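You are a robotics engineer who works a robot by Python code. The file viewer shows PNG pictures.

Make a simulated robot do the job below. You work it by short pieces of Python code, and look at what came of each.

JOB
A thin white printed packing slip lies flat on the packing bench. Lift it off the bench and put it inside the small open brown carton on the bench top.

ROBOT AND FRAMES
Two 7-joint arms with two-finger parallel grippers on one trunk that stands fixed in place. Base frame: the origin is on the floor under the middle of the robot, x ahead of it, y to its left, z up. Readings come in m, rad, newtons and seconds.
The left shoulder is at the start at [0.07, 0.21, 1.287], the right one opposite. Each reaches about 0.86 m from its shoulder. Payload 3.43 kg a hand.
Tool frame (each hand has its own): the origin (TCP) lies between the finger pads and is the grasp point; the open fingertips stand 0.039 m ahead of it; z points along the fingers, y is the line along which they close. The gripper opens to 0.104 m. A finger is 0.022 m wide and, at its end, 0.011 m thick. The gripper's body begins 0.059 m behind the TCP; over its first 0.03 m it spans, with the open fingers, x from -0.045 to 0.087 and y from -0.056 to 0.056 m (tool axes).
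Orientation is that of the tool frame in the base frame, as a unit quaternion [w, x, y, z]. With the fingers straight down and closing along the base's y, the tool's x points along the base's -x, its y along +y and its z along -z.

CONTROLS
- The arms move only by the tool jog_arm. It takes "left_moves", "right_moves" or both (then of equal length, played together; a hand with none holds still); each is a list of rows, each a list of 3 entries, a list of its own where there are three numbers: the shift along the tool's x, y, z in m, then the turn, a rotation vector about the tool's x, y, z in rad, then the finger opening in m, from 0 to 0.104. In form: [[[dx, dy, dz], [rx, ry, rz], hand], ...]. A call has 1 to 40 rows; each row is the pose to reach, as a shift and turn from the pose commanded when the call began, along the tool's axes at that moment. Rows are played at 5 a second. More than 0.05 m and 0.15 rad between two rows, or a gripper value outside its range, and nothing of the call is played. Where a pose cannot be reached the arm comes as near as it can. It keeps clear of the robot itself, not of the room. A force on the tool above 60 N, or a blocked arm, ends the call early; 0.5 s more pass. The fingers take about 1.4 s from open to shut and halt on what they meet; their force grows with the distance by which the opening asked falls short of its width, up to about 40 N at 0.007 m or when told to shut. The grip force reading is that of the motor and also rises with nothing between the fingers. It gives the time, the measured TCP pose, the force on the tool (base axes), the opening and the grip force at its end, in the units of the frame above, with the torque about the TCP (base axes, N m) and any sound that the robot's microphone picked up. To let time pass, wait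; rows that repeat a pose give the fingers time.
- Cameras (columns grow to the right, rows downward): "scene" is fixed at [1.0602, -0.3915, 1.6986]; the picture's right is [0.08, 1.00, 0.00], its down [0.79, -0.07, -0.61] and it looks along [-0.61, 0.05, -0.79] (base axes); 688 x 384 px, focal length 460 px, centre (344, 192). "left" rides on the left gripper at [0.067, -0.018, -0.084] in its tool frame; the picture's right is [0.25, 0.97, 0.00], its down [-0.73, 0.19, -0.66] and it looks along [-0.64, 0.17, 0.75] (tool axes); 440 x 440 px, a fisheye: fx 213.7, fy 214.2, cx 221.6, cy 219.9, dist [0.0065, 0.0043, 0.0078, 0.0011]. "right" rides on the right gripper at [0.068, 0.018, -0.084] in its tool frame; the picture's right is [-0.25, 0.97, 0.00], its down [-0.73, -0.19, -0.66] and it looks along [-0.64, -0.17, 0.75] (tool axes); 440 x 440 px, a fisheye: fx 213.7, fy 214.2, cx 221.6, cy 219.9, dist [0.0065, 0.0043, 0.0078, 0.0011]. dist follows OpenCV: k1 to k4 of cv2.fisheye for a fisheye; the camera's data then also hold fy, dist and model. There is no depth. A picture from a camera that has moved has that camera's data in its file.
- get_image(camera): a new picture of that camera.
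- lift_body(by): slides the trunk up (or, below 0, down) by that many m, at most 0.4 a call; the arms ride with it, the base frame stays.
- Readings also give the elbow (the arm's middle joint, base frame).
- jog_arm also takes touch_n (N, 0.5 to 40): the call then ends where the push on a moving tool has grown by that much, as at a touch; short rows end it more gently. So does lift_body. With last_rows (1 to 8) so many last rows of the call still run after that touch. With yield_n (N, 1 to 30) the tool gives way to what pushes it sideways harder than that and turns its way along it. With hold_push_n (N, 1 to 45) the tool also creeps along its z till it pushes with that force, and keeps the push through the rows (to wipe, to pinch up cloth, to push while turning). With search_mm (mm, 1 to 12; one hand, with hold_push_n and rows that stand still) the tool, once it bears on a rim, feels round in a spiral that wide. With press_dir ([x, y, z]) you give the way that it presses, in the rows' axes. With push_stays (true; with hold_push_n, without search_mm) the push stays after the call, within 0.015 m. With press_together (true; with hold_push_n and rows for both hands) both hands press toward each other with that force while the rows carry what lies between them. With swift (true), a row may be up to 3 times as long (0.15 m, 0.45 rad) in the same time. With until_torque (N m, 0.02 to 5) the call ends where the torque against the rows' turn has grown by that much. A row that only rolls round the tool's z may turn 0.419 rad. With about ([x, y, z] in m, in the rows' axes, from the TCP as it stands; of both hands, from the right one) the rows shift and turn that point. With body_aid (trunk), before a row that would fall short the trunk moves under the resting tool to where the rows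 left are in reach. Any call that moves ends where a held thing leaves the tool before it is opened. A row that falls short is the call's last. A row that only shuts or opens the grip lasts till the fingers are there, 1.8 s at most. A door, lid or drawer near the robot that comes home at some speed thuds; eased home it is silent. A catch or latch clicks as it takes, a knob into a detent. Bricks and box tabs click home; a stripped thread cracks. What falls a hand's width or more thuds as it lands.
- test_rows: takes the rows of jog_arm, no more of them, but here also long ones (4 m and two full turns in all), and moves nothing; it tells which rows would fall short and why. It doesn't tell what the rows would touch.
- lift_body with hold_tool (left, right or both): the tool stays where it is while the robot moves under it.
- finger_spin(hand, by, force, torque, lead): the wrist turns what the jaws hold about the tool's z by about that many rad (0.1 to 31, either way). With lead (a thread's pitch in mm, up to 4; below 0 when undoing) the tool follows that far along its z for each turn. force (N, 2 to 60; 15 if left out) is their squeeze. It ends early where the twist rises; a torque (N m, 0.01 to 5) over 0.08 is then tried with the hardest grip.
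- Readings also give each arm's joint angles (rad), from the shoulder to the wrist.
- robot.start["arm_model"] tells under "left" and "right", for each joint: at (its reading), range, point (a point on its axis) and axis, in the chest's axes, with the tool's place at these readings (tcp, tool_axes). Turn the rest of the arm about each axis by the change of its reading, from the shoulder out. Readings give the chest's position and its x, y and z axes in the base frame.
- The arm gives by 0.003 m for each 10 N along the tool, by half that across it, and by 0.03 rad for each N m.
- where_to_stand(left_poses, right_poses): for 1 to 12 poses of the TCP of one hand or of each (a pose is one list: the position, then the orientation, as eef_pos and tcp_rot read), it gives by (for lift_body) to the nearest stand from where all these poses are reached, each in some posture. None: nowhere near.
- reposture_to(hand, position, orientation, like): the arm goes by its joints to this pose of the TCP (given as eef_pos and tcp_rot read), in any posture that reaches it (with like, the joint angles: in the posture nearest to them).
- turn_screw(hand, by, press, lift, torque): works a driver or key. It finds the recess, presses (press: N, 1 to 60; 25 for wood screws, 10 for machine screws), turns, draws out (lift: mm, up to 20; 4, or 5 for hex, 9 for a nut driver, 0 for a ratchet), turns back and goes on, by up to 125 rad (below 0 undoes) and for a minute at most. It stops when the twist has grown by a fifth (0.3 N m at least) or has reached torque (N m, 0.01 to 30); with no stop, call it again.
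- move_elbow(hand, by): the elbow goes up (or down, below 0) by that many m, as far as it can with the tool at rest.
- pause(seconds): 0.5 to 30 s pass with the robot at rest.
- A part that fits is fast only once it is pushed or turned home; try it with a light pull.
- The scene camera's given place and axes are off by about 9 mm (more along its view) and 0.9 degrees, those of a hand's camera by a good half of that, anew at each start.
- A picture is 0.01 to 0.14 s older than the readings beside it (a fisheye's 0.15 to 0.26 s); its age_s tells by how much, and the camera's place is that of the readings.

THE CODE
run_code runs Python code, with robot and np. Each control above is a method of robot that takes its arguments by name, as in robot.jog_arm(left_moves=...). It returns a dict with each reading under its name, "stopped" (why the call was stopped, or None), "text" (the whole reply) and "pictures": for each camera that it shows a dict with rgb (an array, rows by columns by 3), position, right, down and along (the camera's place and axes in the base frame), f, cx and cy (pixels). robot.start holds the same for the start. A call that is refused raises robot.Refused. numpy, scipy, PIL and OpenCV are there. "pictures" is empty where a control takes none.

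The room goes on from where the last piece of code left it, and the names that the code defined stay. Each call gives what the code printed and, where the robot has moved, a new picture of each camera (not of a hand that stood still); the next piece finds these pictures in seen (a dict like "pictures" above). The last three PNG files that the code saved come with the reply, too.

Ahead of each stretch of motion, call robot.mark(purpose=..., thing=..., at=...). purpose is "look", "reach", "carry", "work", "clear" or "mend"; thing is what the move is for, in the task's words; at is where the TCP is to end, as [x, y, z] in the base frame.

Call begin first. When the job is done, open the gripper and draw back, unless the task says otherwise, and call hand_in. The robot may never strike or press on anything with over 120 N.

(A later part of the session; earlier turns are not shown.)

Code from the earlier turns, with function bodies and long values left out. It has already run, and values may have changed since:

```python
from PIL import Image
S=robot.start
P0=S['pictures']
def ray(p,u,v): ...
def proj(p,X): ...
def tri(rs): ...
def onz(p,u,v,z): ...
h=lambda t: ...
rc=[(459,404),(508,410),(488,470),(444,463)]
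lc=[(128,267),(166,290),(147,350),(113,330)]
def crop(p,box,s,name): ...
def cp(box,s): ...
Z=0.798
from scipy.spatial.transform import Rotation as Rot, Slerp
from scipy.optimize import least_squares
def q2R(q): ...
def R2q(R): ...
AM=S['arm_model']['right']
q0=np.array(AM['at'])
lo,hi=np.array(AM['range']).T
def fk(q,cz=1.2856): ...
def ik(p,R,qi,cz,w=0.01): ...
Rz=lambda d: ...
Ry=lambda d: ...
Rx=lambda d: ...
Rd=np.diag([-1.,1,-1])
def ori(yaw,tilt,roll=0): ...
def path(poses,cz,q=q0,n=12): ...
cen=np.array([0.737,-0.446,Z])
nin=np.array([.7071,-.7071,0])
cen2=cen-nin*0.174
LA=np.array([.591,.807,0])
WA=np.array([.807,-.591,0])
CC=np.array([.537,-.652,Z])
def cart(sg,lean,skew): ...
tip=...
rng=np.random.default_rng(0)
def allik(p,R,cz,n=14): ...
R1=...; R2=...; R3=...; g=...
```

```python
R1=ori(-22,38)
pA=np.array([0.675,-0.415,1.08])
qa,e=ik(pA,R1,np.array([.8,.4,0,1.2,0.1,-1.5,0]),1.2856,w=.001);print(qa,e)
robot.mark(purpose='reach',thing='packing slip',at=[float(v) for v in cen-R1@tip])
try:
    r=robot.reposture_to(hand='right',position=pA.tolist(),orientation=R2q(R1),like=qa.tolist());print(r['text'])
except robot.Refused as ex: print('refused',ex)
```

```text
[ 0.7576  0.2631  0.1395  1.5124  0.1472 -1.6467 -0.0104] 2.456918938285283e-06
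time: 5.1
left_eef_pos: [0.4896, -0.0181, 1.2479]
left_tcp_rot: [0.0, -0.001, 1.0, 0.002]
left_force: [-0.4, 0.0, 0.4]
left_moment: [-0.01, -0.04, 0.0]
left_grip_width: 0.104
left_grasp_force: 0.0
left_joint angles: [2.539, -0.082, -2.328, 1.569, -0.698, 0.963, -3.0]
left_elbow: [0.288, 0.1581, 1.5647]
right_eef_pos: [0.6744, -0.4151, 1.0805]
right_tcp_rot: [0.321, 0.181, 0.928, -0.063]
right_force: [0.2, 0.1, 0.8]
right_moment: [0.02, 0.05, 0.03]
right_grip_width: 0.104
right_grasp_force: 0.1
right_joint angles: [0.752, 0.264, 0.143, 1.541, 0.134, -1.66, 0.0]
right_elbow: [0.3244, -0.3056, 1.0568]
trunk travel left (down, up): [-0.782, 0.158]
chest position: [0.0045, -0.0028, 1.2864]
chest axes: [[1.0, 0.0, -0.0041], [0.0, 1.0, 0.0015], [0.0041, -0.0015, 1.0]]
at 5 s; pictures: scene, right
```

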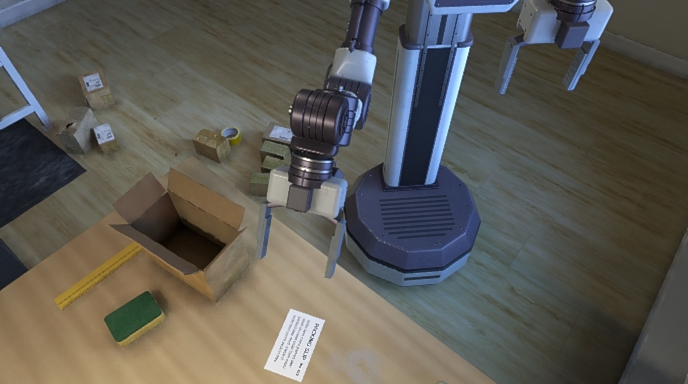

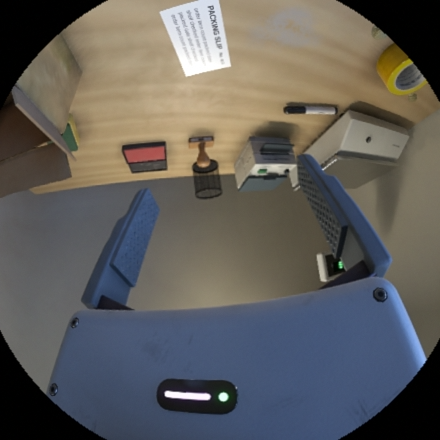

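```python
P1=dict(seen)
crop(P1['right'],(130,0,270,100),8,'a.png')
for i,q in [(0,(160,11)),(2,(231,67)),(3,(186,76))]:
    print(i,tri([ray(P1['right'],*q),ray(P0['right'],*h(rc[i])),ray(P0['left'],*h(lc[i]))]),onz(P1['right'],*q,Z))
cmd=[pA.copy(),R1.copy()]
def row(p,R,w,base=None):
    p0,R0=base or cmd
    return [(R0.T@(np.array(p)-p0)).tolist(),Rot.from_matrix(R0.T@R).as_rotvec().tolist(),float(w)]
R1b=ori(-43,38)
for roll,lean in ((90,-25),(-90,25)):
    R2=ori(-28,90,roll);R3=cart(1,lean,17)
    g=cen2-nin*0.035-R2[:,2]*0.039
    ps=[(cen-R1@tip,R1),(cen2-R1b@tip,R1b),(g-R2[:,2]*0.05,R2),(g,R2),(g+[0.0,-0.03,.27],ori(-35,70,roll*.8)),(CC+[0,0,0.28]-R3[:,2]*.039,R3),(CC+[0,0,0.14]-R3[:,2]*.039,R3)]
    print(roll,robot.test_rows(right_moves=[row(p,R,.04) for p,R in ps])['text'])
    path([(str(i),)+x for i,x in enumerate(ps)],1.2856,q=np.array(r['right_joint angles']))
```

```text
0 (array([ 0.666 , -0.4548,  0.7987]), [0.0032, 0.0017, 0.0045]) [ 0.6693 -0.454   0.798 ]
2 (array([ 0.8118, -0.4381,  0.801 ]), [0.0059, 0.0013, 0.0071]) [ 0.8216 -0.44    0.798 ]
3 (array([ 0.7831, -0.5088,  0.7956]), [0.0037, 0.0003, 0.0038]) [ 0.7859 -0.5091  0.798 ]
90 right hand would fall short: row 6, 7 (row 6: the arm would meet the robot's body; short by 0.268 m and 0.995 rad; another posture of the arm reaches the last pose; with body_aid the robot looks for a place from which the rows are in reach)
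   0 [ 0.77  0.23  0.24  0.64  0.06 -0.78  0.  ] 0.0004 0.0004 elbow [ 0.33 -0.3   1.06]
   1 [ 0.42  0.09 -0.31  1.32  1.02 -1.15 -0.  ] 0.0002 0.0002 elbow [ 0.24 -0.23  0.97]
   2 [-0.07 -0.26  0.17  1.29  0.32  0.44  1.46] 0.0002 0.0003 elbow [ 0.08 -0.12  0.94]
   3 [ 0.06 -0.21  0.21  1.16  0.31  0.44  1.48] 0.0 0.0 elbow [ 0.12 -0.14  0.94]
   4 [ 0.35 -0.38  0.08  2.14  1.06 -0.71  0.18] 0.0004 0.0004 elbow [ 0.21 -0.08  0.99]
   5 [ 1.04  0.62  0.88  1.06  0.   -1.99 -0.28] 0.0004 0.0074 elbow [ 0.32 -0.43  1.16]
   6 [ 0.85  0.55  1.06  0.93 -0.02 -1.72 -0.38] 0.0 0.0 elbow [ 0.3  -0.42  1.11]
-90 right hand would fall short: row 6 (row 6: the arm would meet the robot's body; short by 0.261 m and 1.082 rad; another posture of the arm reaches the last pose; with body_aid the robot looks for a place from which the rows are in reach)
   0 [ 0.77  0.23  0.24  0.64  0.06 -0.78  0.  ] 0.0004 0.0004 elbow [ 0.33 -0.3   1.06]
   1 [ 0.42  0.09 -0.31  1.32  1.02 -1.15 -0.  ] 0.0002 0.0002 elbow [ 0.24 -0.23  0.97]
   2 [ 0.23  0.21 -1.19  0.96  1.45 -0.28 -0.84] 0.0001 0.0002 elbow [ 0.16 -0.26  0.95]
   3 [ 0.31  0.21 -1.14  0.82  1.32 -0.27 -0.74] 0.0 0.0 elbow [ 0.19 -0.26  0.95]
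   4 [ 0.36 -0.09 -0.24  2.12  1.45 -0.77 -2.26] 0.0005 0.0005 elbow [ 0.22 -0.17  0.97]
   5 [ 1.52  0.25  1.1   0.85  1.45 -0.1  -2.05] 0.0007 0.0007 elbow [ 0.41 -0.32  1.29]
   6 [ 1.28  0.23  1.24  0.8   1.22 -0.16 -1.87] 0.0 0.0 elbow [ 0.4  -0.32  1.2 ]
at 5 s; pictures: scene, a.png
```

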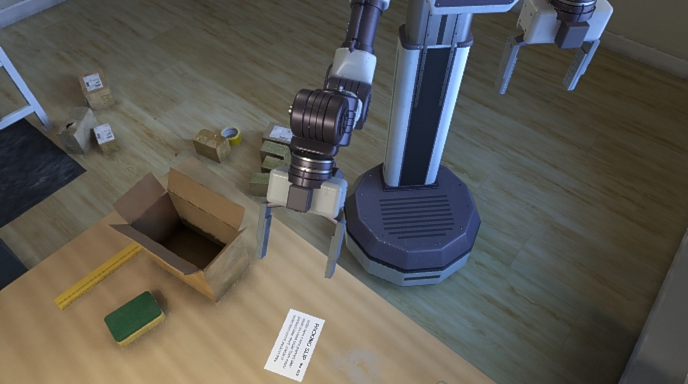

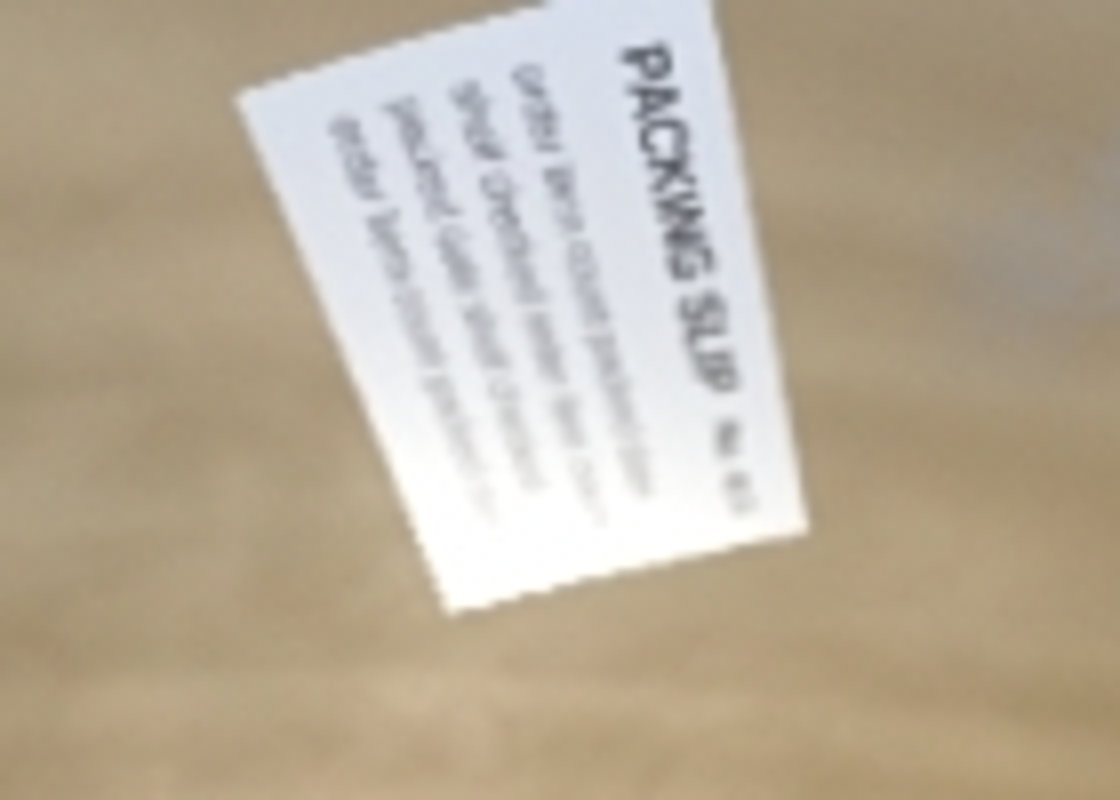

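```python
cen=np.array([0.739,-0.447,Z])
W=[0.104]
def plan(wps,dp=0.035,da=0.12,base=None,w0=None):
    p,R=base or cmd;w=W[0] if w0 is None else w0;out=[]
    for p2,R2,w2 in wps:
        p2=np.array(p2)
        n=int(max(1,np.ceil(np.linalg.norm(p2-p)/dp),np.ceil(Rot.from_matrix(R.T@R2).magnitude()/da)))
        sl=Slerp([0,1],Rot.from_matrix([R,R2]))
        for t in np.linspace(0,1,n+1)[1:]:
            out.append((p+(p2-p)*t,sl(t).as_matrix(),w+(w2-w)*t))
        p,R,w=p2,R2,w2
    return out
def show(r):
    print(r['stopped']);print('\n'.join(l for l in r['text'].split('\n') if not l.startswith(('left','chest axes'))))
def play(ps,**k):
    global r
    r=robot.jog_arm(right_moves=[row(*x) for x in ps],**k)
    if r['stopped'] is None and not k: cmd[:]=[ps[-1][0],ps[-1][1]]
    else: cmd[:]=[np.array(r['right_eef_pos']),q2R(r['right_tcp_rot'])]
    W[0]=ps[-1][2];show(r)
pp=cen-R1@tip
ps=plan([(pp+[-0.008,0.003,0.05],R1,0.03)]);ps+=[(pp+[-0.003,0.001,0.028],R1,0.03),(pp+[0,0,0.016],R1,0.03)]
play(ps)
```

```text
None
time: 7.3
right_eef_pos: [0.7282, -0.4443, 0.8522]
right_tcp_rot: [0.32, 0.181, 0.928, -0.059]
right_force: [-0.9, -0.4, -0.2]
right_moment: [-0.03, 0.0, -0.01]
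right_grip_width: 0.0297
right_grasp_force: 0.2
right_joint angles: [0.768, 0.227, 0.251, 0.721, 0.058, -0.848, -0.012]
right_elbow: [0.3274, -0.2957, 1.0599]
right joints allow a turn about the tool's z of: [5.411, -5.585]
trunk travel left (down, up): [-0.782, 0.158]
chest position: [0.0046, -0.0028, 1.2864]
at 7 s; pictures: scene, right
```

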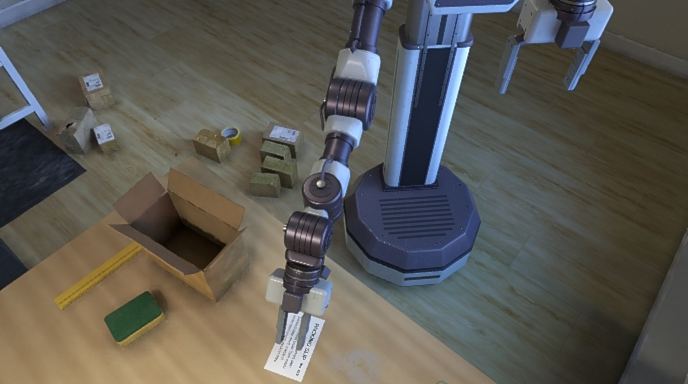

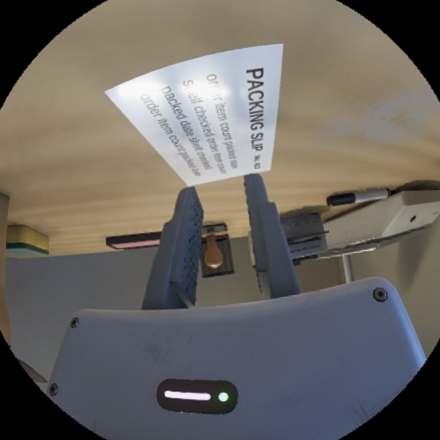

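```python
P2=dict(seen)
for i,q,q1 in [(0,(104.5,92),(159,11.5)),(1,(283,44),None),(2,(271.5,169),(230.5,66)),(3,(188,187),(185.5,76.5))]:
    rs=[ray(P2['right'],*q),ray(P0['right'],*h(rc[i]))]+([ray(P1['right'],*q1)] if q1 else [])
    print(i,tri(rs),onz(P2['right'],*q,Z))
print(np.array(r['right_eef_pos'])+q2R(r['right_tcp_rot'])@tip, q2R(r['right_tcp_rot']))
```

```text
0 (array([ 0.6674, -0.4552,  0.7998]), [0.0008, 0.0003, 0.001]) [ 0.6674 -0.4571  0.798 ]
1 (array([ 0.6917, -0.3858,  0.8077]), [0.0011, 0.0011]) [ 0.7007 -0.3854  0.798 ]
2 (array([ 0.8164, -0.4386,  0.8   ]), [0.0008, 0.0015, 0.0009]) [ 0.8224 -0.4396  0.798 ]
3 (array([ 0.7812, -0.5079,  0.8018]), [0.0007, 0.0026, 0.0021]) [ 0.7897 -0.5152  0.798 ]
[ 0.7425 -0.4498  0.8147] [[-0.7296  0.3738  0.5727]
 [ 0.2982  0.9275 -0.2254]
 [-0.6154  0.0063 -0.7882]]
at 7 s; pictures: none, as the robot has not moved
```

```python
p0=cmd[0].copy()
dz=[0.004,0.007]+list(np.arange(0.0085,0.026,0.0015))
play([(p0+[0,0,-d],R1,0.03) for d in dz],touch_n=3)
print(cmd[0]+cmd[1]@tip)
```

```text
None
time: 11.1
right_eef_pos: [0.7249, -0.4422, 0.828]
right_tcp_rot: [0.319, 0.182, 0.928, -0.06]
right_force: [0.2, 0.5, 0.6]
right_moment: [-0.02, 0.01, 0.02]
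right_grip_width: 0.0297
right_grasp_force: 0.0
right_joint angles: [0.78, 0.229, 0.248, 0.616, 0.054, -0.754, -0.005]
right_elbow: [0.3317, -0.2945, 1.0618]
right joints allow a turn about the tool's z of: [5.411, -5.585]
trunk travel left (down, up): [-0.782, 0.158]
chest position: [0.0047, -0.0028, 1.2864]
[ 0.7391 -0.4478  0.7905]
at 11 s; pictures: scene, right
```

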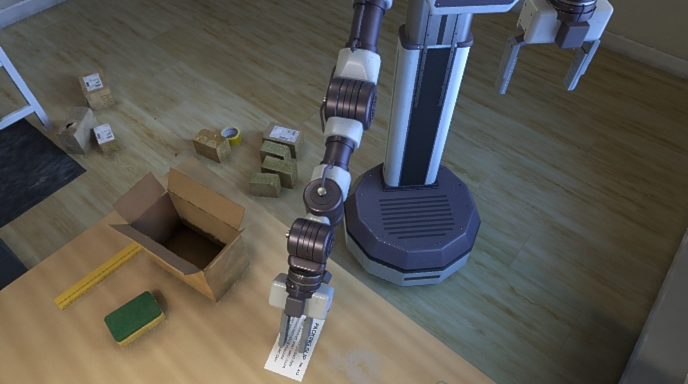

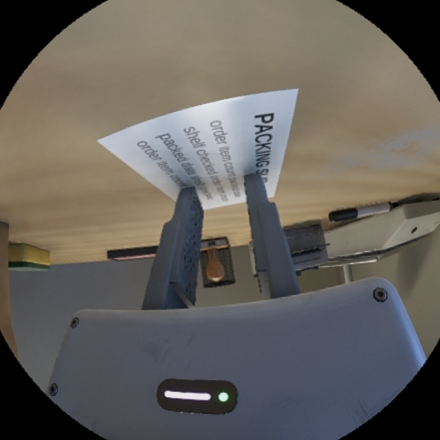

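```python
P3=dict(seen)
for q2,q3 in [((104.5,92),(97,141)),((283,44),(298,89))]:
    print(tri([ray(P2['right'],*q2),ray(P3['right'],*q3)]),[onz(P3['right'],*q3,z) for z in (.8,.795,.79)])
for q,y in [((246,174),.015),((259,173),.026),((194,186),-.015),((182,188),-.026)]:
    o,d=ray(P3['right'],*q);o=cmd[1].T@(o-cmd[0]);d=cmd[1].T@d
    print(o,d,o+d*(0.039-o[2])/d[2])
for q in [(299,155),(148,188)]:
    o,d=ray(P3['right'],*q);o=cmd[1].T@(o-cmd[0]);d=cmd[1].T@d
    print(o+d*(0.039-o[2])/d[2])
crop(P3['right'],(130,140,310,320),6,'a.png');crop(P3['scene'],(250,270,350,384),8,'b.png')
```

```text
(array([ 0.6655, -0.4547,  0.8012]), [0.0008, 0.0008]) [array([ 0.6654, -0.4565,  0.8   ]), array([ 0.6682, -0.4631,  0.795 ]), array([ 0.671 , -0.4697,  0.79  ])]
(array([ 0.7007, -0.386 ,  0.7979]), [0.0006, 0.0006]) [array([ 0.698 , -0.3866,  0.8   ]), array([ 0.7039, -0.3865,  0.795 ]), array([ 0.7099, -0.3864,  0.79  ])]
[ 0.0663  0.0173 -0.082 ] [-0.4904 -0.011   0.8715] [-0.0018  0.0158  0.039 ]
[ 0.0663  0.0173 -0.082 ] [-0.4964  0.0491  0.8667] [-0.003   0.0242  0.039 ]
[ 0.0663  0.0173 -0.082 ] [-0.4752 -0.2563  0.8417] [-0.002  -0.0195  0.039 ]
[ 0.0663  0.0173 -0.082 ] [-0.4636 -0.3104  0.8299] [-0.0013 -0.0279  0.039 ]
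[0.0045 0.0517 0.039 ]
[ 0.0055 -0.0512  0.039 ]
at 11 s; pictures: a.png, b.png
```

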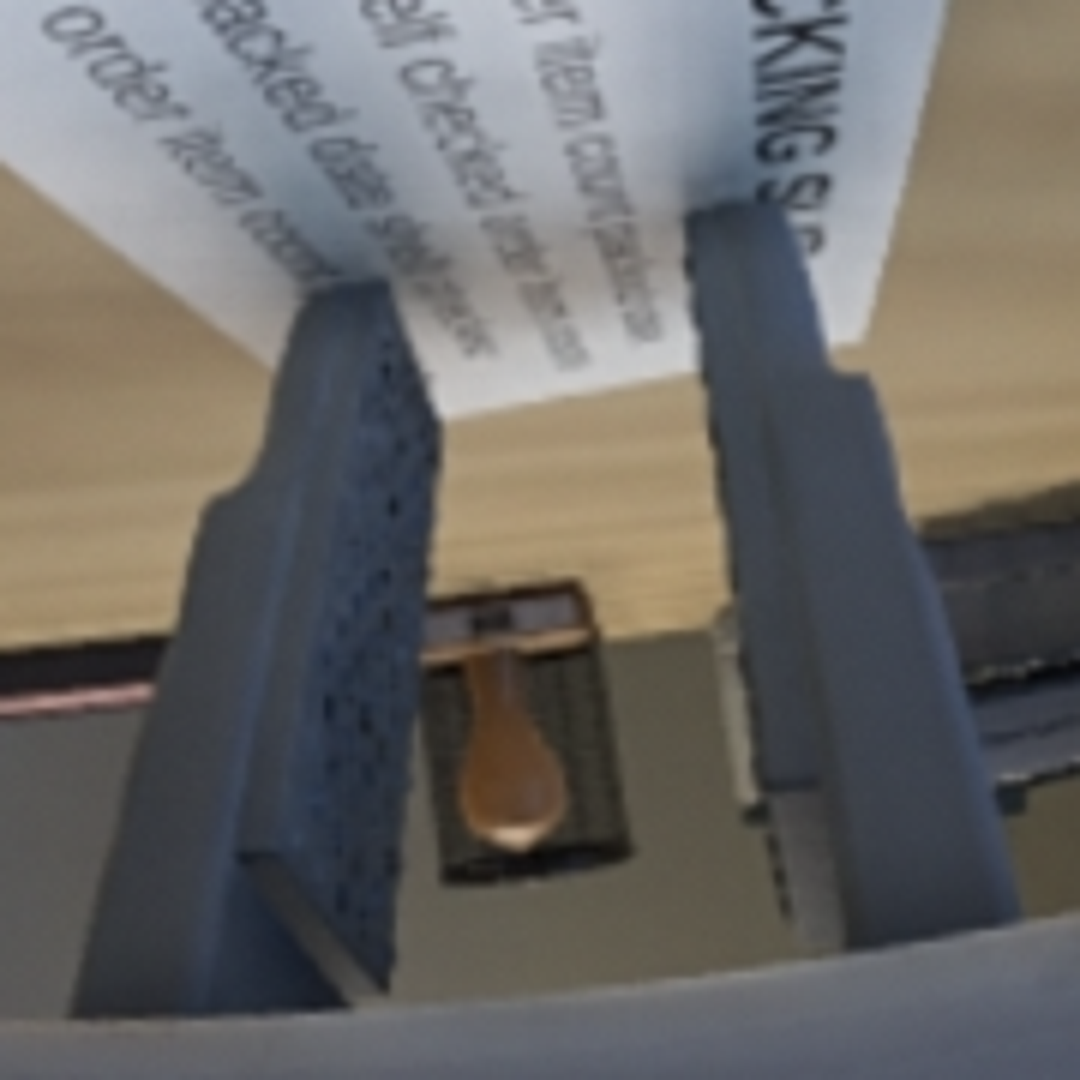

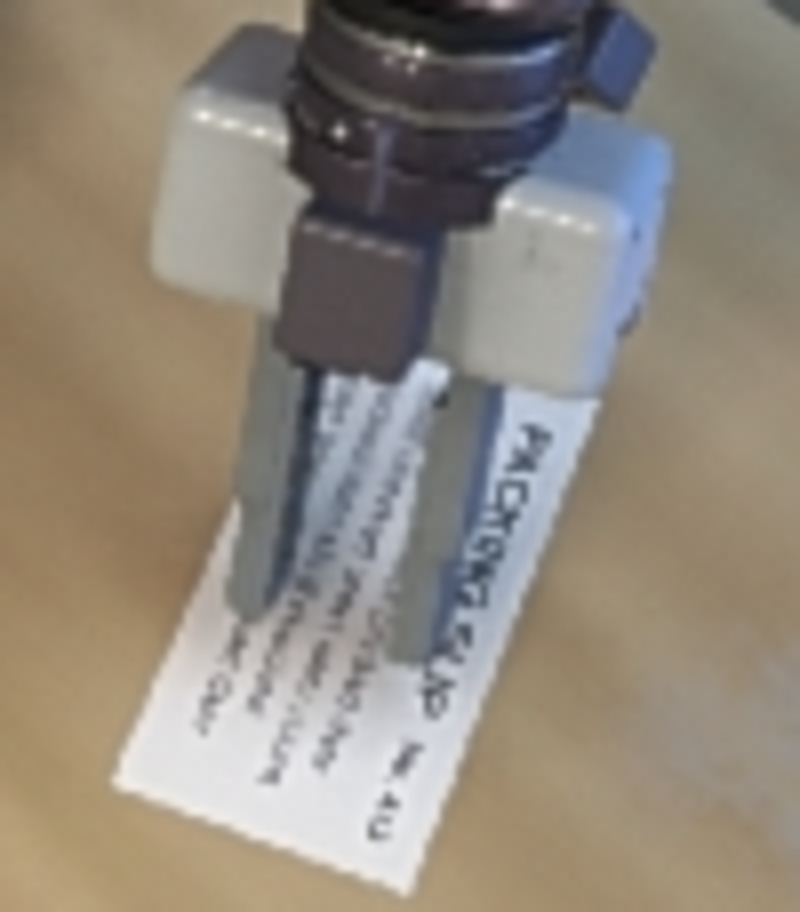

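```python
tipc=np.array([0.005,0,0.027])
p0=cmd[0].copy();Rc=cmd[1].copy()
play([(p0+[0,0,-d],Rc,0.03) for d in np.arange(0.0012,0.012,0.0012)],touch_n=3)
print(cmd[0]+cmd[1]@tipc)
```

```text
stopped in row 3 (right hand): the force on the tool changed by as much as was asked; the commanded pose now lies on the row's line, as far along as the tool got
time: 12.2
right_eef_pos: [0.7257, -0.4416, 0.8269]
right_tcp_rot: [0.319, 0.182, 0.928, -0.06]
right_force: [0.7, -0.5, 0.7]
right_moment: [-0.03, -0.03, -0.03]
right_grip_width: 0.0297
right_grasp_force: 0.0
right_joint angles: [0.782, 0.227, 0.246, 0.613, 0.056, -0.752, -0.005]
right_elbow: [0.3348, -0.2986, 1.0627]
right joints allow a turn about the tool's z of: [5.411, -5.585]
trunk travel left (down, up): [-0.781, 0.159]
chest position: [0.0047, -0.0027, 1.2864]
stopped in row 3 (right hand): the force on the tool changed by as much as was asked; the commanded pose now lies on the row's line, as far along as the tool got
[ 0.7375 -0.4462  0.8025]
at 12 s; pictures: scene
```

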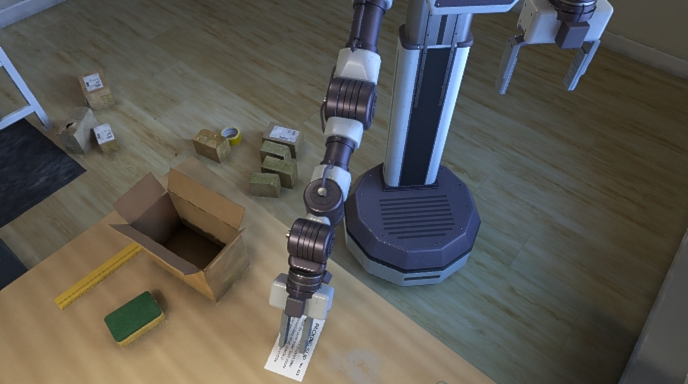

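```python
c0=cmd[0]+cmd[1]@tipc;Rc=cmd[1].copy()
ps=[(cmd[0],Rc,0.03)]*3
for t in np.linspace(0,1,21)[1:]:
    s=t*t*(3-2*t);R=Rz(-20.7*s)@Rc
    ps.append((c0-nin*0.170*s-R@tipc,R,0.03))
robot.mark(purpose='work',thing='packing slip',at=ps[-1][0].tolist())
play(ps,hold_push_n=4,press_dir=(Rc.T@[0,0,-1.]).tolist())
print(cmd[0]+cmd[1]@tipc)
```

```text
None
time: 17.2
right_eef_pos: [0.6057, -0.3177, 0.8277]
right_tcp_rot: [0.305, 0.344, 0.88, -0.12]
right_force: [0.5, -1.1, 4.2]
right_moment: [-0.05, -0.04, 0.04]
right_grip_width: 0.0297
right_grasp_force: 0.0
right_joint angles: [0.408, 0.072, -0.255, 1.314, 0.977, -1.105, -0.016]
right_elbow: [0.238, -0.2253, 0.9743]
right joints allow a turn about the tool's z of: [1.222, -6.283]
trunk travel left (down, up): [-0.781, 0.159]
chest position: [0.0043, -0.0018, 1.286]
[ 0.6151 -0.3264  0.8034]
at 17 s; pictures: scene, right
```

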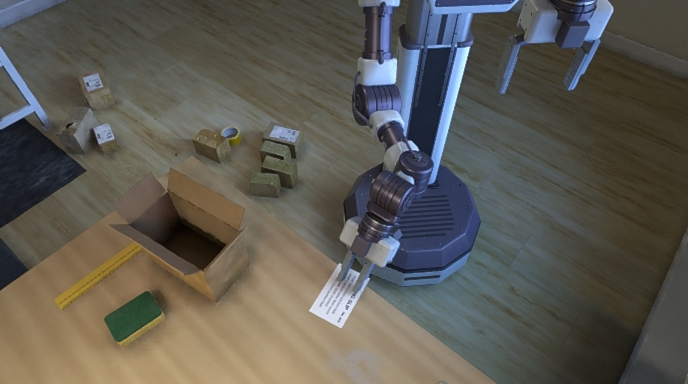

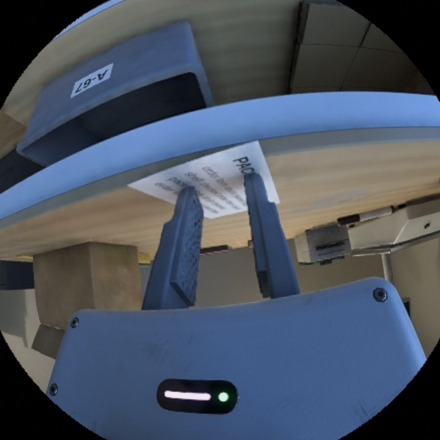

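```python
P4=dict(seen);Z=0.8015
crop(P4['right'],(100,90,320,250),6,'a.png');crop(P4['scene'],(290,230,400,340),8,'b.png')
for q in [(128,185),(258,141),(279,202)]: 
    X=onz(P4['right'],*q,Z);print(X,X@nin)
for q in [(60,209),(100,193),(300,136),(360,128)]:
    X=onz(P4['right'],*q,Z);print('edge',X,X@nin)
print((cmd[0]+cmd[1]@tipc)@nin)
```

```text
[ 0.5674 -0.3475  0.8015] 0.6468819309817095
[ 0.6107 -0.2863  0.8015] 0.6342379699258321
[ 0.7155 -0.3597  0.8015] 0.7602496887314609
edge [ 0.5236 -0.3942  0.8015] 0.6489441663372533
edge [ 0.5521 -0.3614  0.8015] 0.6458963274207717
edge [ 0.6263 -0.2729  0.8015] 0.6357924154799622
edge [ 0.6486 -0.2484  0.8015] 0.6342899949762129
0.6657213946455021
at 17 s; pictures: a.png, b.png
```

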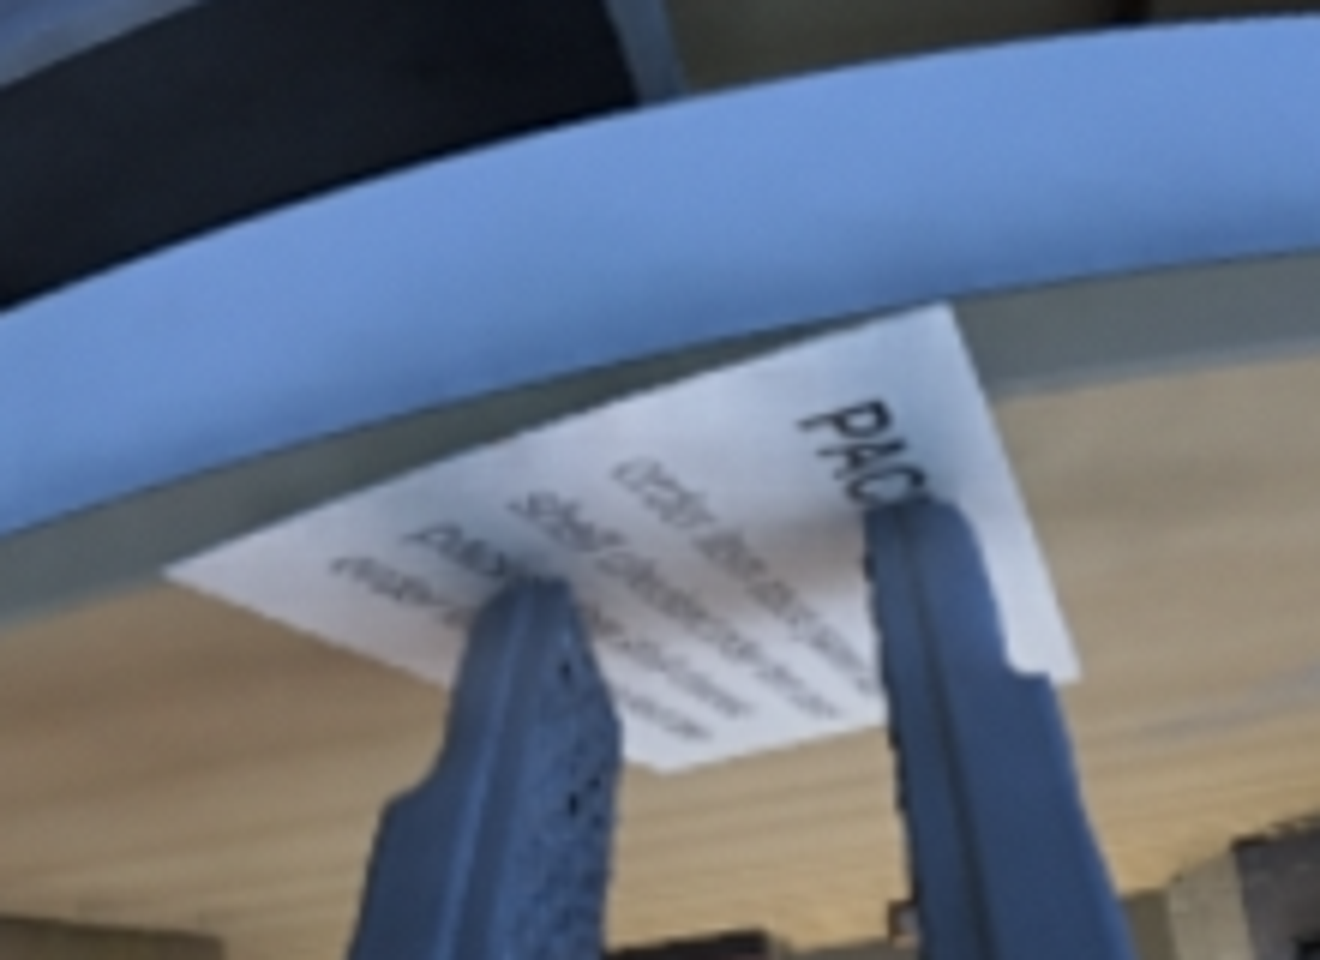

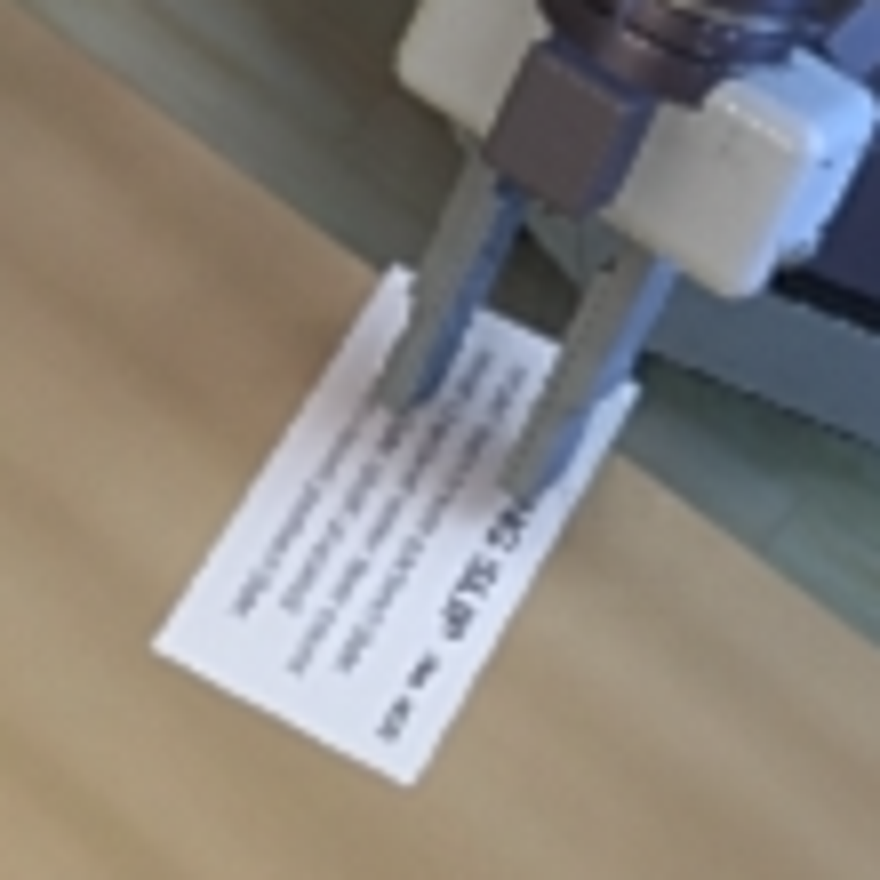

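```python
f=cp((100,90),6)
for q in [(0,635),(150,585),(1005,398),(1315,355)]:
    X=onz(P4['right'],*f(*q),Z);print('edge',X,X@nin)
c0=cmd[0]+cmd[1]@tipc;Rc=cmd[1].copy()
c1=np.array([0.6425,-0.3545,0.8035]);Ra=ori(-33,38)
robot.mark(purpose='mend',thing='packing slip',at=(c1-Ra@tipc).tolist())
ps=[]
for s,dz in [(0,.005),(0.1,.009),(0.5,.010),(0.9,.008),(1,.004),(1,.001)]:
    R=Slerp([0,1],Rot.from_matrix([Rc,Ra]))(s).as_matrix()
    ps.append((c0+(c1-c0)*s+[0,0,dz]-R@tipc,R,0.03))
play(ps)
ps=[(cmd[0],Ra,0.03)]*4
for t in np.linspace(0,1,11)[1:]:
    s=t;R=Rz(-10*s)@Ra
    ps.append((c1-nin*0.035*s+[0,0,.001]-R@tipc,R,0.03))
robot.mark(purpose='work',thing='packing slip',at=ps[-1][0].tolist())
play(ps,hold_push_n=5,press_dir=(Ra.T@[0,0,-1.]).tolist())
print(cmd[0]+cmd[1]@tipc,(cmd[0]+cmd[1]@tipc)@nin)
```

```text
edge [ 0.5521 -0.3655  0.8015] 0.648877453326761
edge [ 0.5659 -0.3507  0.8015] 0.6481890055369498
edge [ 0.6262 -0.2949  0.8015] 0.6513507289684975
edge [ 0.6482 -0.2746  0.8015] 0.65251752877524
None
time: 19.6
right_eef_pos: [0.6322, -0.3462, 0.8284]
right_tcp_rot: [0.312, 0.271, 0.906, -0.091]
right_force: [0.5, 0.7, 0.7]
right_moment: [-0.02, 0.01, 0.0]
right_grip_width: 0.0297
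right_grasp_force: 0.0
right_joint angles: [0.41, 0.072, -0.014, 1.302, 0.585, -1.065, -0.017]
right_elbow: [0.2408, -0.2341, 0.9751]
right joints allow a turn about the tool's z of: [1.571, -6.109]
trunk travel left (down, up): [-0.781, 0.159]
chest position: [0.0047, -0.0014, 1.285]
None
time: 22.8
right_eef_pos: [0.6099, -0.3199, 0.8266]
right_tcp_rot: [0.305, 0.348, 0.878, -0.12]
right_force: [1.2, -0.8, 5.9]
right_moment: [-0.1, -0.02, 0.04]
right_grip_width: 0.0297
right_grasp_force: 0.0
right_joint angles: [0.421, 0.061, -0.227, 1.292, 0.96, -1.089, -0.017]
right_elbow: [0.2411, -0.2261, 0.9765]
right joints allow a turn about the tool's z of: [1.222, -6.283]
trunk travel left (down, up): [-0.781, 0.159]
chest position: [0.0043, -0.0022, 1.2861]
[ 0.6193 -0.3286  0.8023] 0.6702544508907128
at 23 s; pictures: scene, right
```

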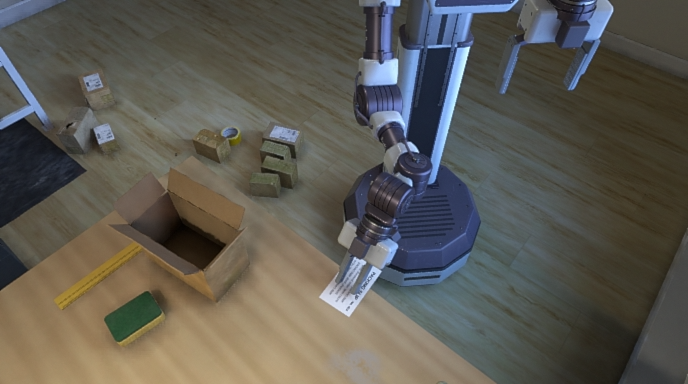

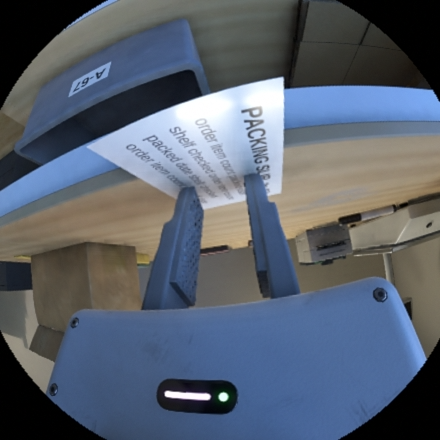

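```python
P5=dict(seen)
crop(P5['right'],(70,60,320,230),5,'a.png');crop(P5['scene'],(290,230,400,340),8,'b.png')
C5=[]
for q in [(86,146),(283,77.5),(282,192)]: 
    X=onz(P5['right'],*q,Z);print(X,X@nin);C5.append(X)
print(np.linalg.norm(C5[0]-C5[1]),np.linalg.norm(C5[2]-C5[1]),np.degrees(np.arctan2(*(C5[2]-C5[1])[1::-1])),np.degrees(np.arctan2(*(C5[1]-C5[0])[1::-1])))
for q in [(120,169),(284,141)]:
    X=onz(P5['right'],*q,Z);print('edge',X,X@nin)
near=(C5[0]+C5[1])/2
qn=np.array(r['right_joint angles'])
for roll,lean in ((90,-25),(90,25),(-90,25)):
    R2=ori(-29,90,roll);R3=cart(1,lean,15)
    g=near+nin*0.028-R2[:,2]*0.025
    ps=[(cmd[0]+[0,0,0.03],cmd[1]),(g-R2[:,2]*0.06,R2),(g,R2),(g+[0.01,-0.03,.15],R2),(np.array([.54,-.46,1.08]),ori(-35,85,roll*.8)),(CC+[0,0,0.28]-R3[:,2]*.025,R3),(CC+[0,0,0.14]-R3[:,2]*.025,R3)]
    print(roll,lean,robot.test_rows(right_moves=[row(p,R,.04) for p,R in ps])['text'])
    path([(str(i),)+x for i,x in enumerate(ps)],1.2856,q=qn)
```

```text
[ 0.5442 -0.3138  0.8015] 0.6067421774151573
[ 0.593  -0.2581  0.8015] 0.6018249248633005
[ 0.6905 -0.3394  0.8015] 0.728210817229541
0.07402192939612993 0.12690884098390942 -39.80283835483001 48.808981396650694
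edge [ 0.5617 -0.3315  0.8015] 0.6315199103554887
edge [ 0.6245 -0.2843  0.8015] 0.6426179274554404
90 -25 right hand would fall short: row 7 (row 7: joint 1 at its end (1 is at the shoulder); short by 0.047 m and 0.0 rad; another posture of the arm reaches the last pose; with body_aid the robot looks for a place from which the rows are in reach)
   0 [ 0.46  0.09 -0.3   1.34  1.09 -1.18 -0.1 ] 0.0 0.0 elbow [ 0.25 -0.23  0.98]
   1 [-0.06 -0.28  0.21  1.3   0.29  0.44  1.43] 0.0002 0.0003 elbow [ 0.08 -0.12  0.94]
   2 [ 0.1  -0.21  0.26  1.14  0.28  0.43  1.46] 0.0 0.0 elbow [ 0.13 -0.14  0.94]
   3 [ 0.05 -0.21  0.21  1.73  0.29 -0.09  1.32] 0.0 0.0001 elbow [ 0.12 -0.14  0.94]
   4 [ 0.15  0.03  0.35  2.08  0.34 -0.72  1.02] 0.0 0.0001 elbow [ 0.15 -0.23  0.94]
   5 [ 1.73  1.09 -1.54  0.38 -1.44  0.3   1.6 ] 0.0093 0.0093 elbow [ 0.26 -0.51  1.32]
   6 [ 1.37  1.01 -1.75  0.32 -1.02  0.71  1.78] 0.0002 0.003 elbow [ 0.28 -0.49  1.24]
90 25 every row is in reach
   0 [ 0.46  0.09 -0.3   1.34  1.09 -1.18 -0.1 ] 0.0 0.0 elbow [ 0.25 -0.23  0.98]
   1 [-0.06 -0.28  0.21  1.3   0.29  0.44  1.43] 0.0002 0.0003 elbow [ 0.08 -0.12  0.94]
   2 [ 0.1  -0.21  0.26  1.14  0.28  0.43  1.46] 0.0 0.0 elbow [ 0.13 -0.14  0.94]
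   3 [ 0.05 -0.21  0.21  1.73  0.29 -0.09  1.32] 0.0 0.0001 elbow [ 0.12 -0.14  0.94]
   4 [ 0.15  0.03  0.35  2.08  0.34 -0.72  1.02] 0.0 0.0001 elbow [ 0.15 -0.23  0.94]
   5 [ 0.91  0.68  0.2   1.12 -0.55 -1.95  0.41] 0.0003 0.0012 elbow [ 0.3  -0.44  1.15]
   6 [ 0.71  0.68  0.1   0.99 -0.47 -1.64  0.53] 0.0 0.0 elbow [ 0.27 -0.44  1.1 ]
-90 25 every row is in reach
   0 [ 0.46  0.09 -0.3   1.34  1.09 -1.18 -0.1 ] 0.0 0.0 elbow [ 0.25 -0.23  0.98]
   1 [ 0.23  0.22 -1.18  0.97  1.45 -0.3  -0.85] 0.0 0.0002 elbow [ 0.16 -0.26  0.95]
   2 [ 0.33  0.21 -1.12  0.79  1.29 -0.28 -0.72] 0.0 0.0 elbow [ 0.2  -0.26  0.96]
   3 [ 0.38  0.53 -1.13  1.58  1.43 -0.56 -1.23] 0.0001 0.0002 elbow [ 0.2  -0.37  1.  ]
   4 [ 0.36  0.93 -0.88  2.02  1.42 -0.93 -1.07] 0.0001 0.0001 elbow [ 0.17 -0.48  1.08]
   5 [ 1.53  0.31  1.11  0.7   1.45 -0.08 -1.96] 0.001 0.0015 elbow [ 0.4  -0.34  1.29]
   6 [ 1.3   0.31  1.25  0.61  1.22 -0.11 -1.78] 0.0001 0.0001 elbow [ 0.39 -0.35  1.21]
at 23 s; pictures: scene, a.png, b.png
```

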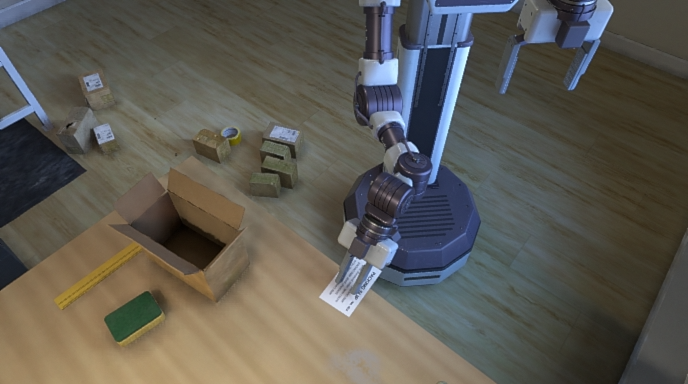

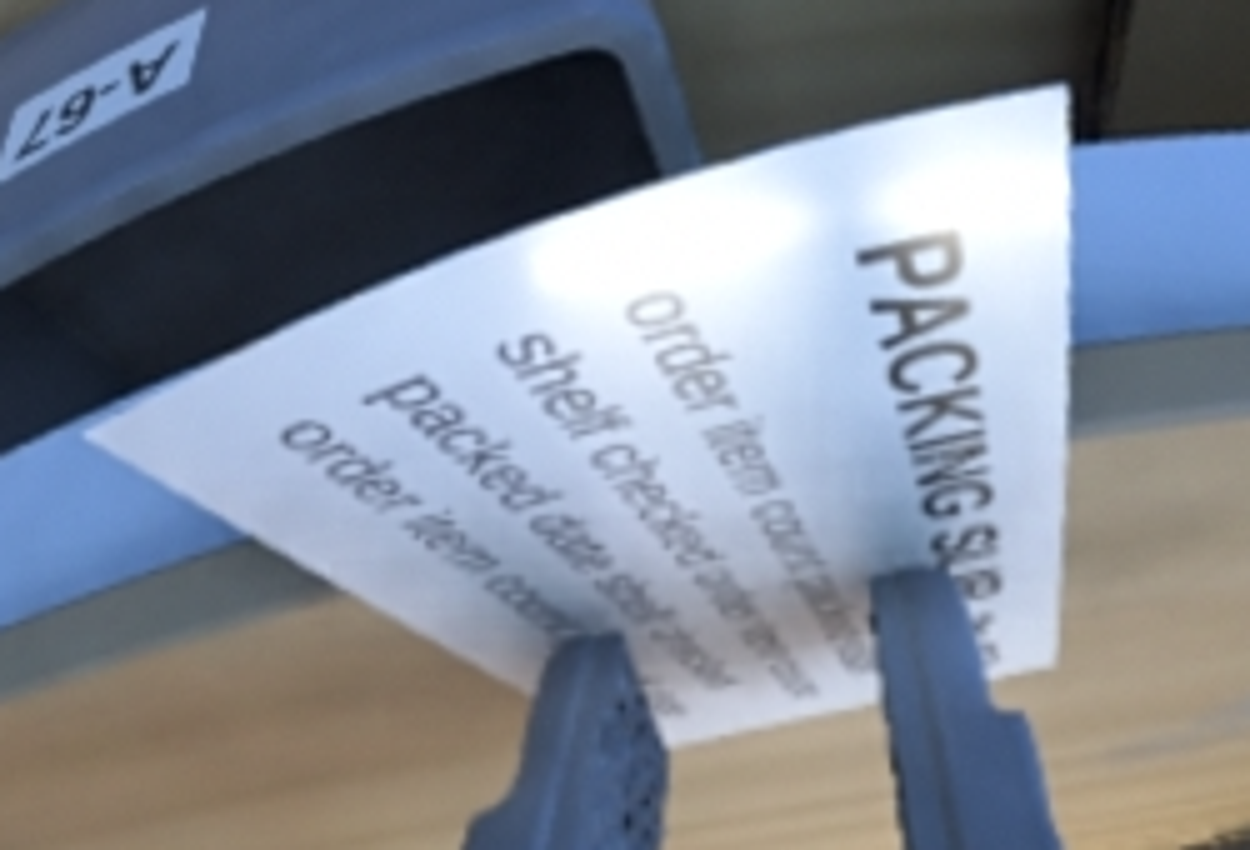

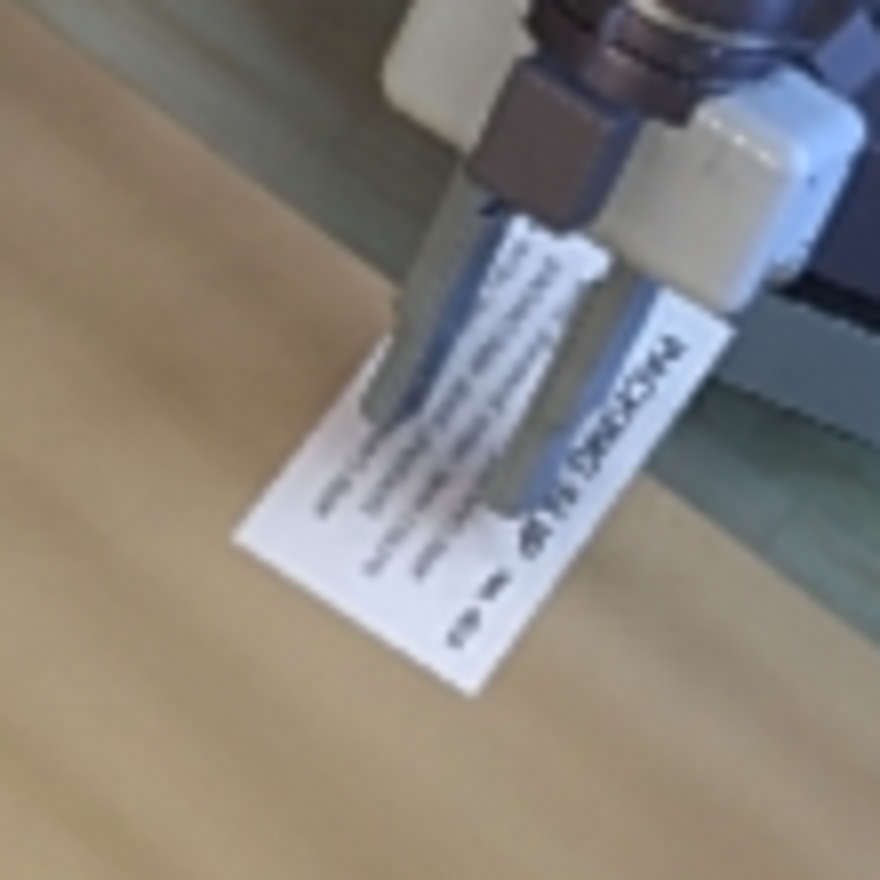

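```python
sl_dir=Rz(-40.3)@[1.,0,0];sl_left=Rz(-40.3)@[0,1.,0]
R2=ori(-25,90,-90);tz=np.array([0,0,0.028])
Tg=near+sl_dir*0.028+sl_left*0.005;Tg[2]=0.8025
Rc=cmd[1].copy();T0=cmd[0]+Rc@tz
sl=Slerp([0,1],Rot.from_matrix([Rc,R2]))
Tp=Tg-R2[:,2]*0.052
def wp(T,s,w):
    R=sl(s).as_matrix();return (np.array(T)-R@tz,R,w)
wps=[wp(T0+[0,0,.006],0,.03),wp(T0+[0,0,.022],0.02,.03),wp(T0+(Tp-T0)*0.6+[0,0,.052],.5,.036),wp(Tp-nin*0.008+[0,0,.035],.8,.04),wp(Tp,1,.04)]
ps=plan(wps,da=0.13);print(len(ps))
t=robot.test_rows(right_moves=[row(*x) for x in ps+[(Tg-R2@tz,R2,.04)]])['text'];print(t)
if t.startswith('every row'):
    robot.mark(purpose='reach',thing='packing slip',at=(Tg-R2@tz).tolist())
    play(ps)
```

```text
18
every row is in reach
None
time: 26.9
right_eef_pos: [0.5189, -0.2667, 0.8005]
right_tcp_rot: [0.381, -0.382, 0.597, -0.594]
right_force: [0.1, 0.4, -0.6]
right_moment: [-0.02, 0.0, -0.01]
right_grip_width: 0.0389
right_grasp_force: 0.1
right_joint angles: [0.07, 0.183, -0.733, 1.15, 1.127, 0.038, -1.051]
right_elbow: [0.1177, -0.2545, 0.936]
right joints allow a turn about the tool's z of: [3.491, -2.094]
trunk travel left (down, up): [-0.781, 0.159]
chest position: [0.0041, -0.0026, 1.286]
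at 27 s; pictures: scene, right
```

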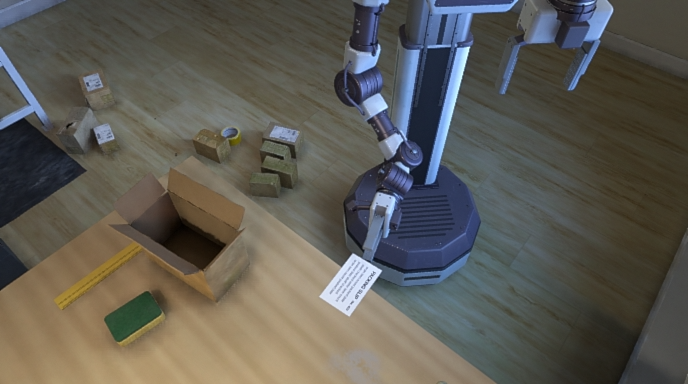

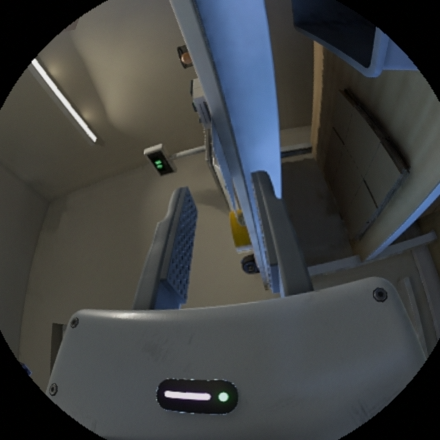

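```python
P6=dict(seen)
from PIL import ImageDraw
def cropm(p,box,s,name,pts,g=1.0):
    im=Image.fromarray(np.clip(p['rgb']*g,0,255).astype('uint8')).crop(box);im=im.resize((im.width*s,im.height*s),Image.BICUBIC);d=ImageDraw.Draw(im)
    for X in pts:
        u,v=(proj(p,X)-box[:2]+.5)*s;d.ellipse([u-4,v-4,u+4,v+4],outline='red')
    im.save(name)
cs=C5+[C5[0]+C5[2]-C5[1]]
cropm(P6['right'],(140,60,320,300),5,'a.png',cs,1.6);cropm(P6['scene'],(300,200,420,330),8,'b.png',cs)
print(onz(P6['scene'],352.5,252.5,Z),onz(P6['scene'],382,271,Z),onz(P6['scene'],348.5,316.5,Z),onz(P6['scene'],318.5,297,Z))
```

```text
[ 0.5445 -0.3299  0.8015] [ 0.5956 -0.2703  0.8015] [ 0.6925 -0.352   0.8015] [ 0.6449 -0.4108  0.8015]
at 27 s; pictures: a.png, b.png
```

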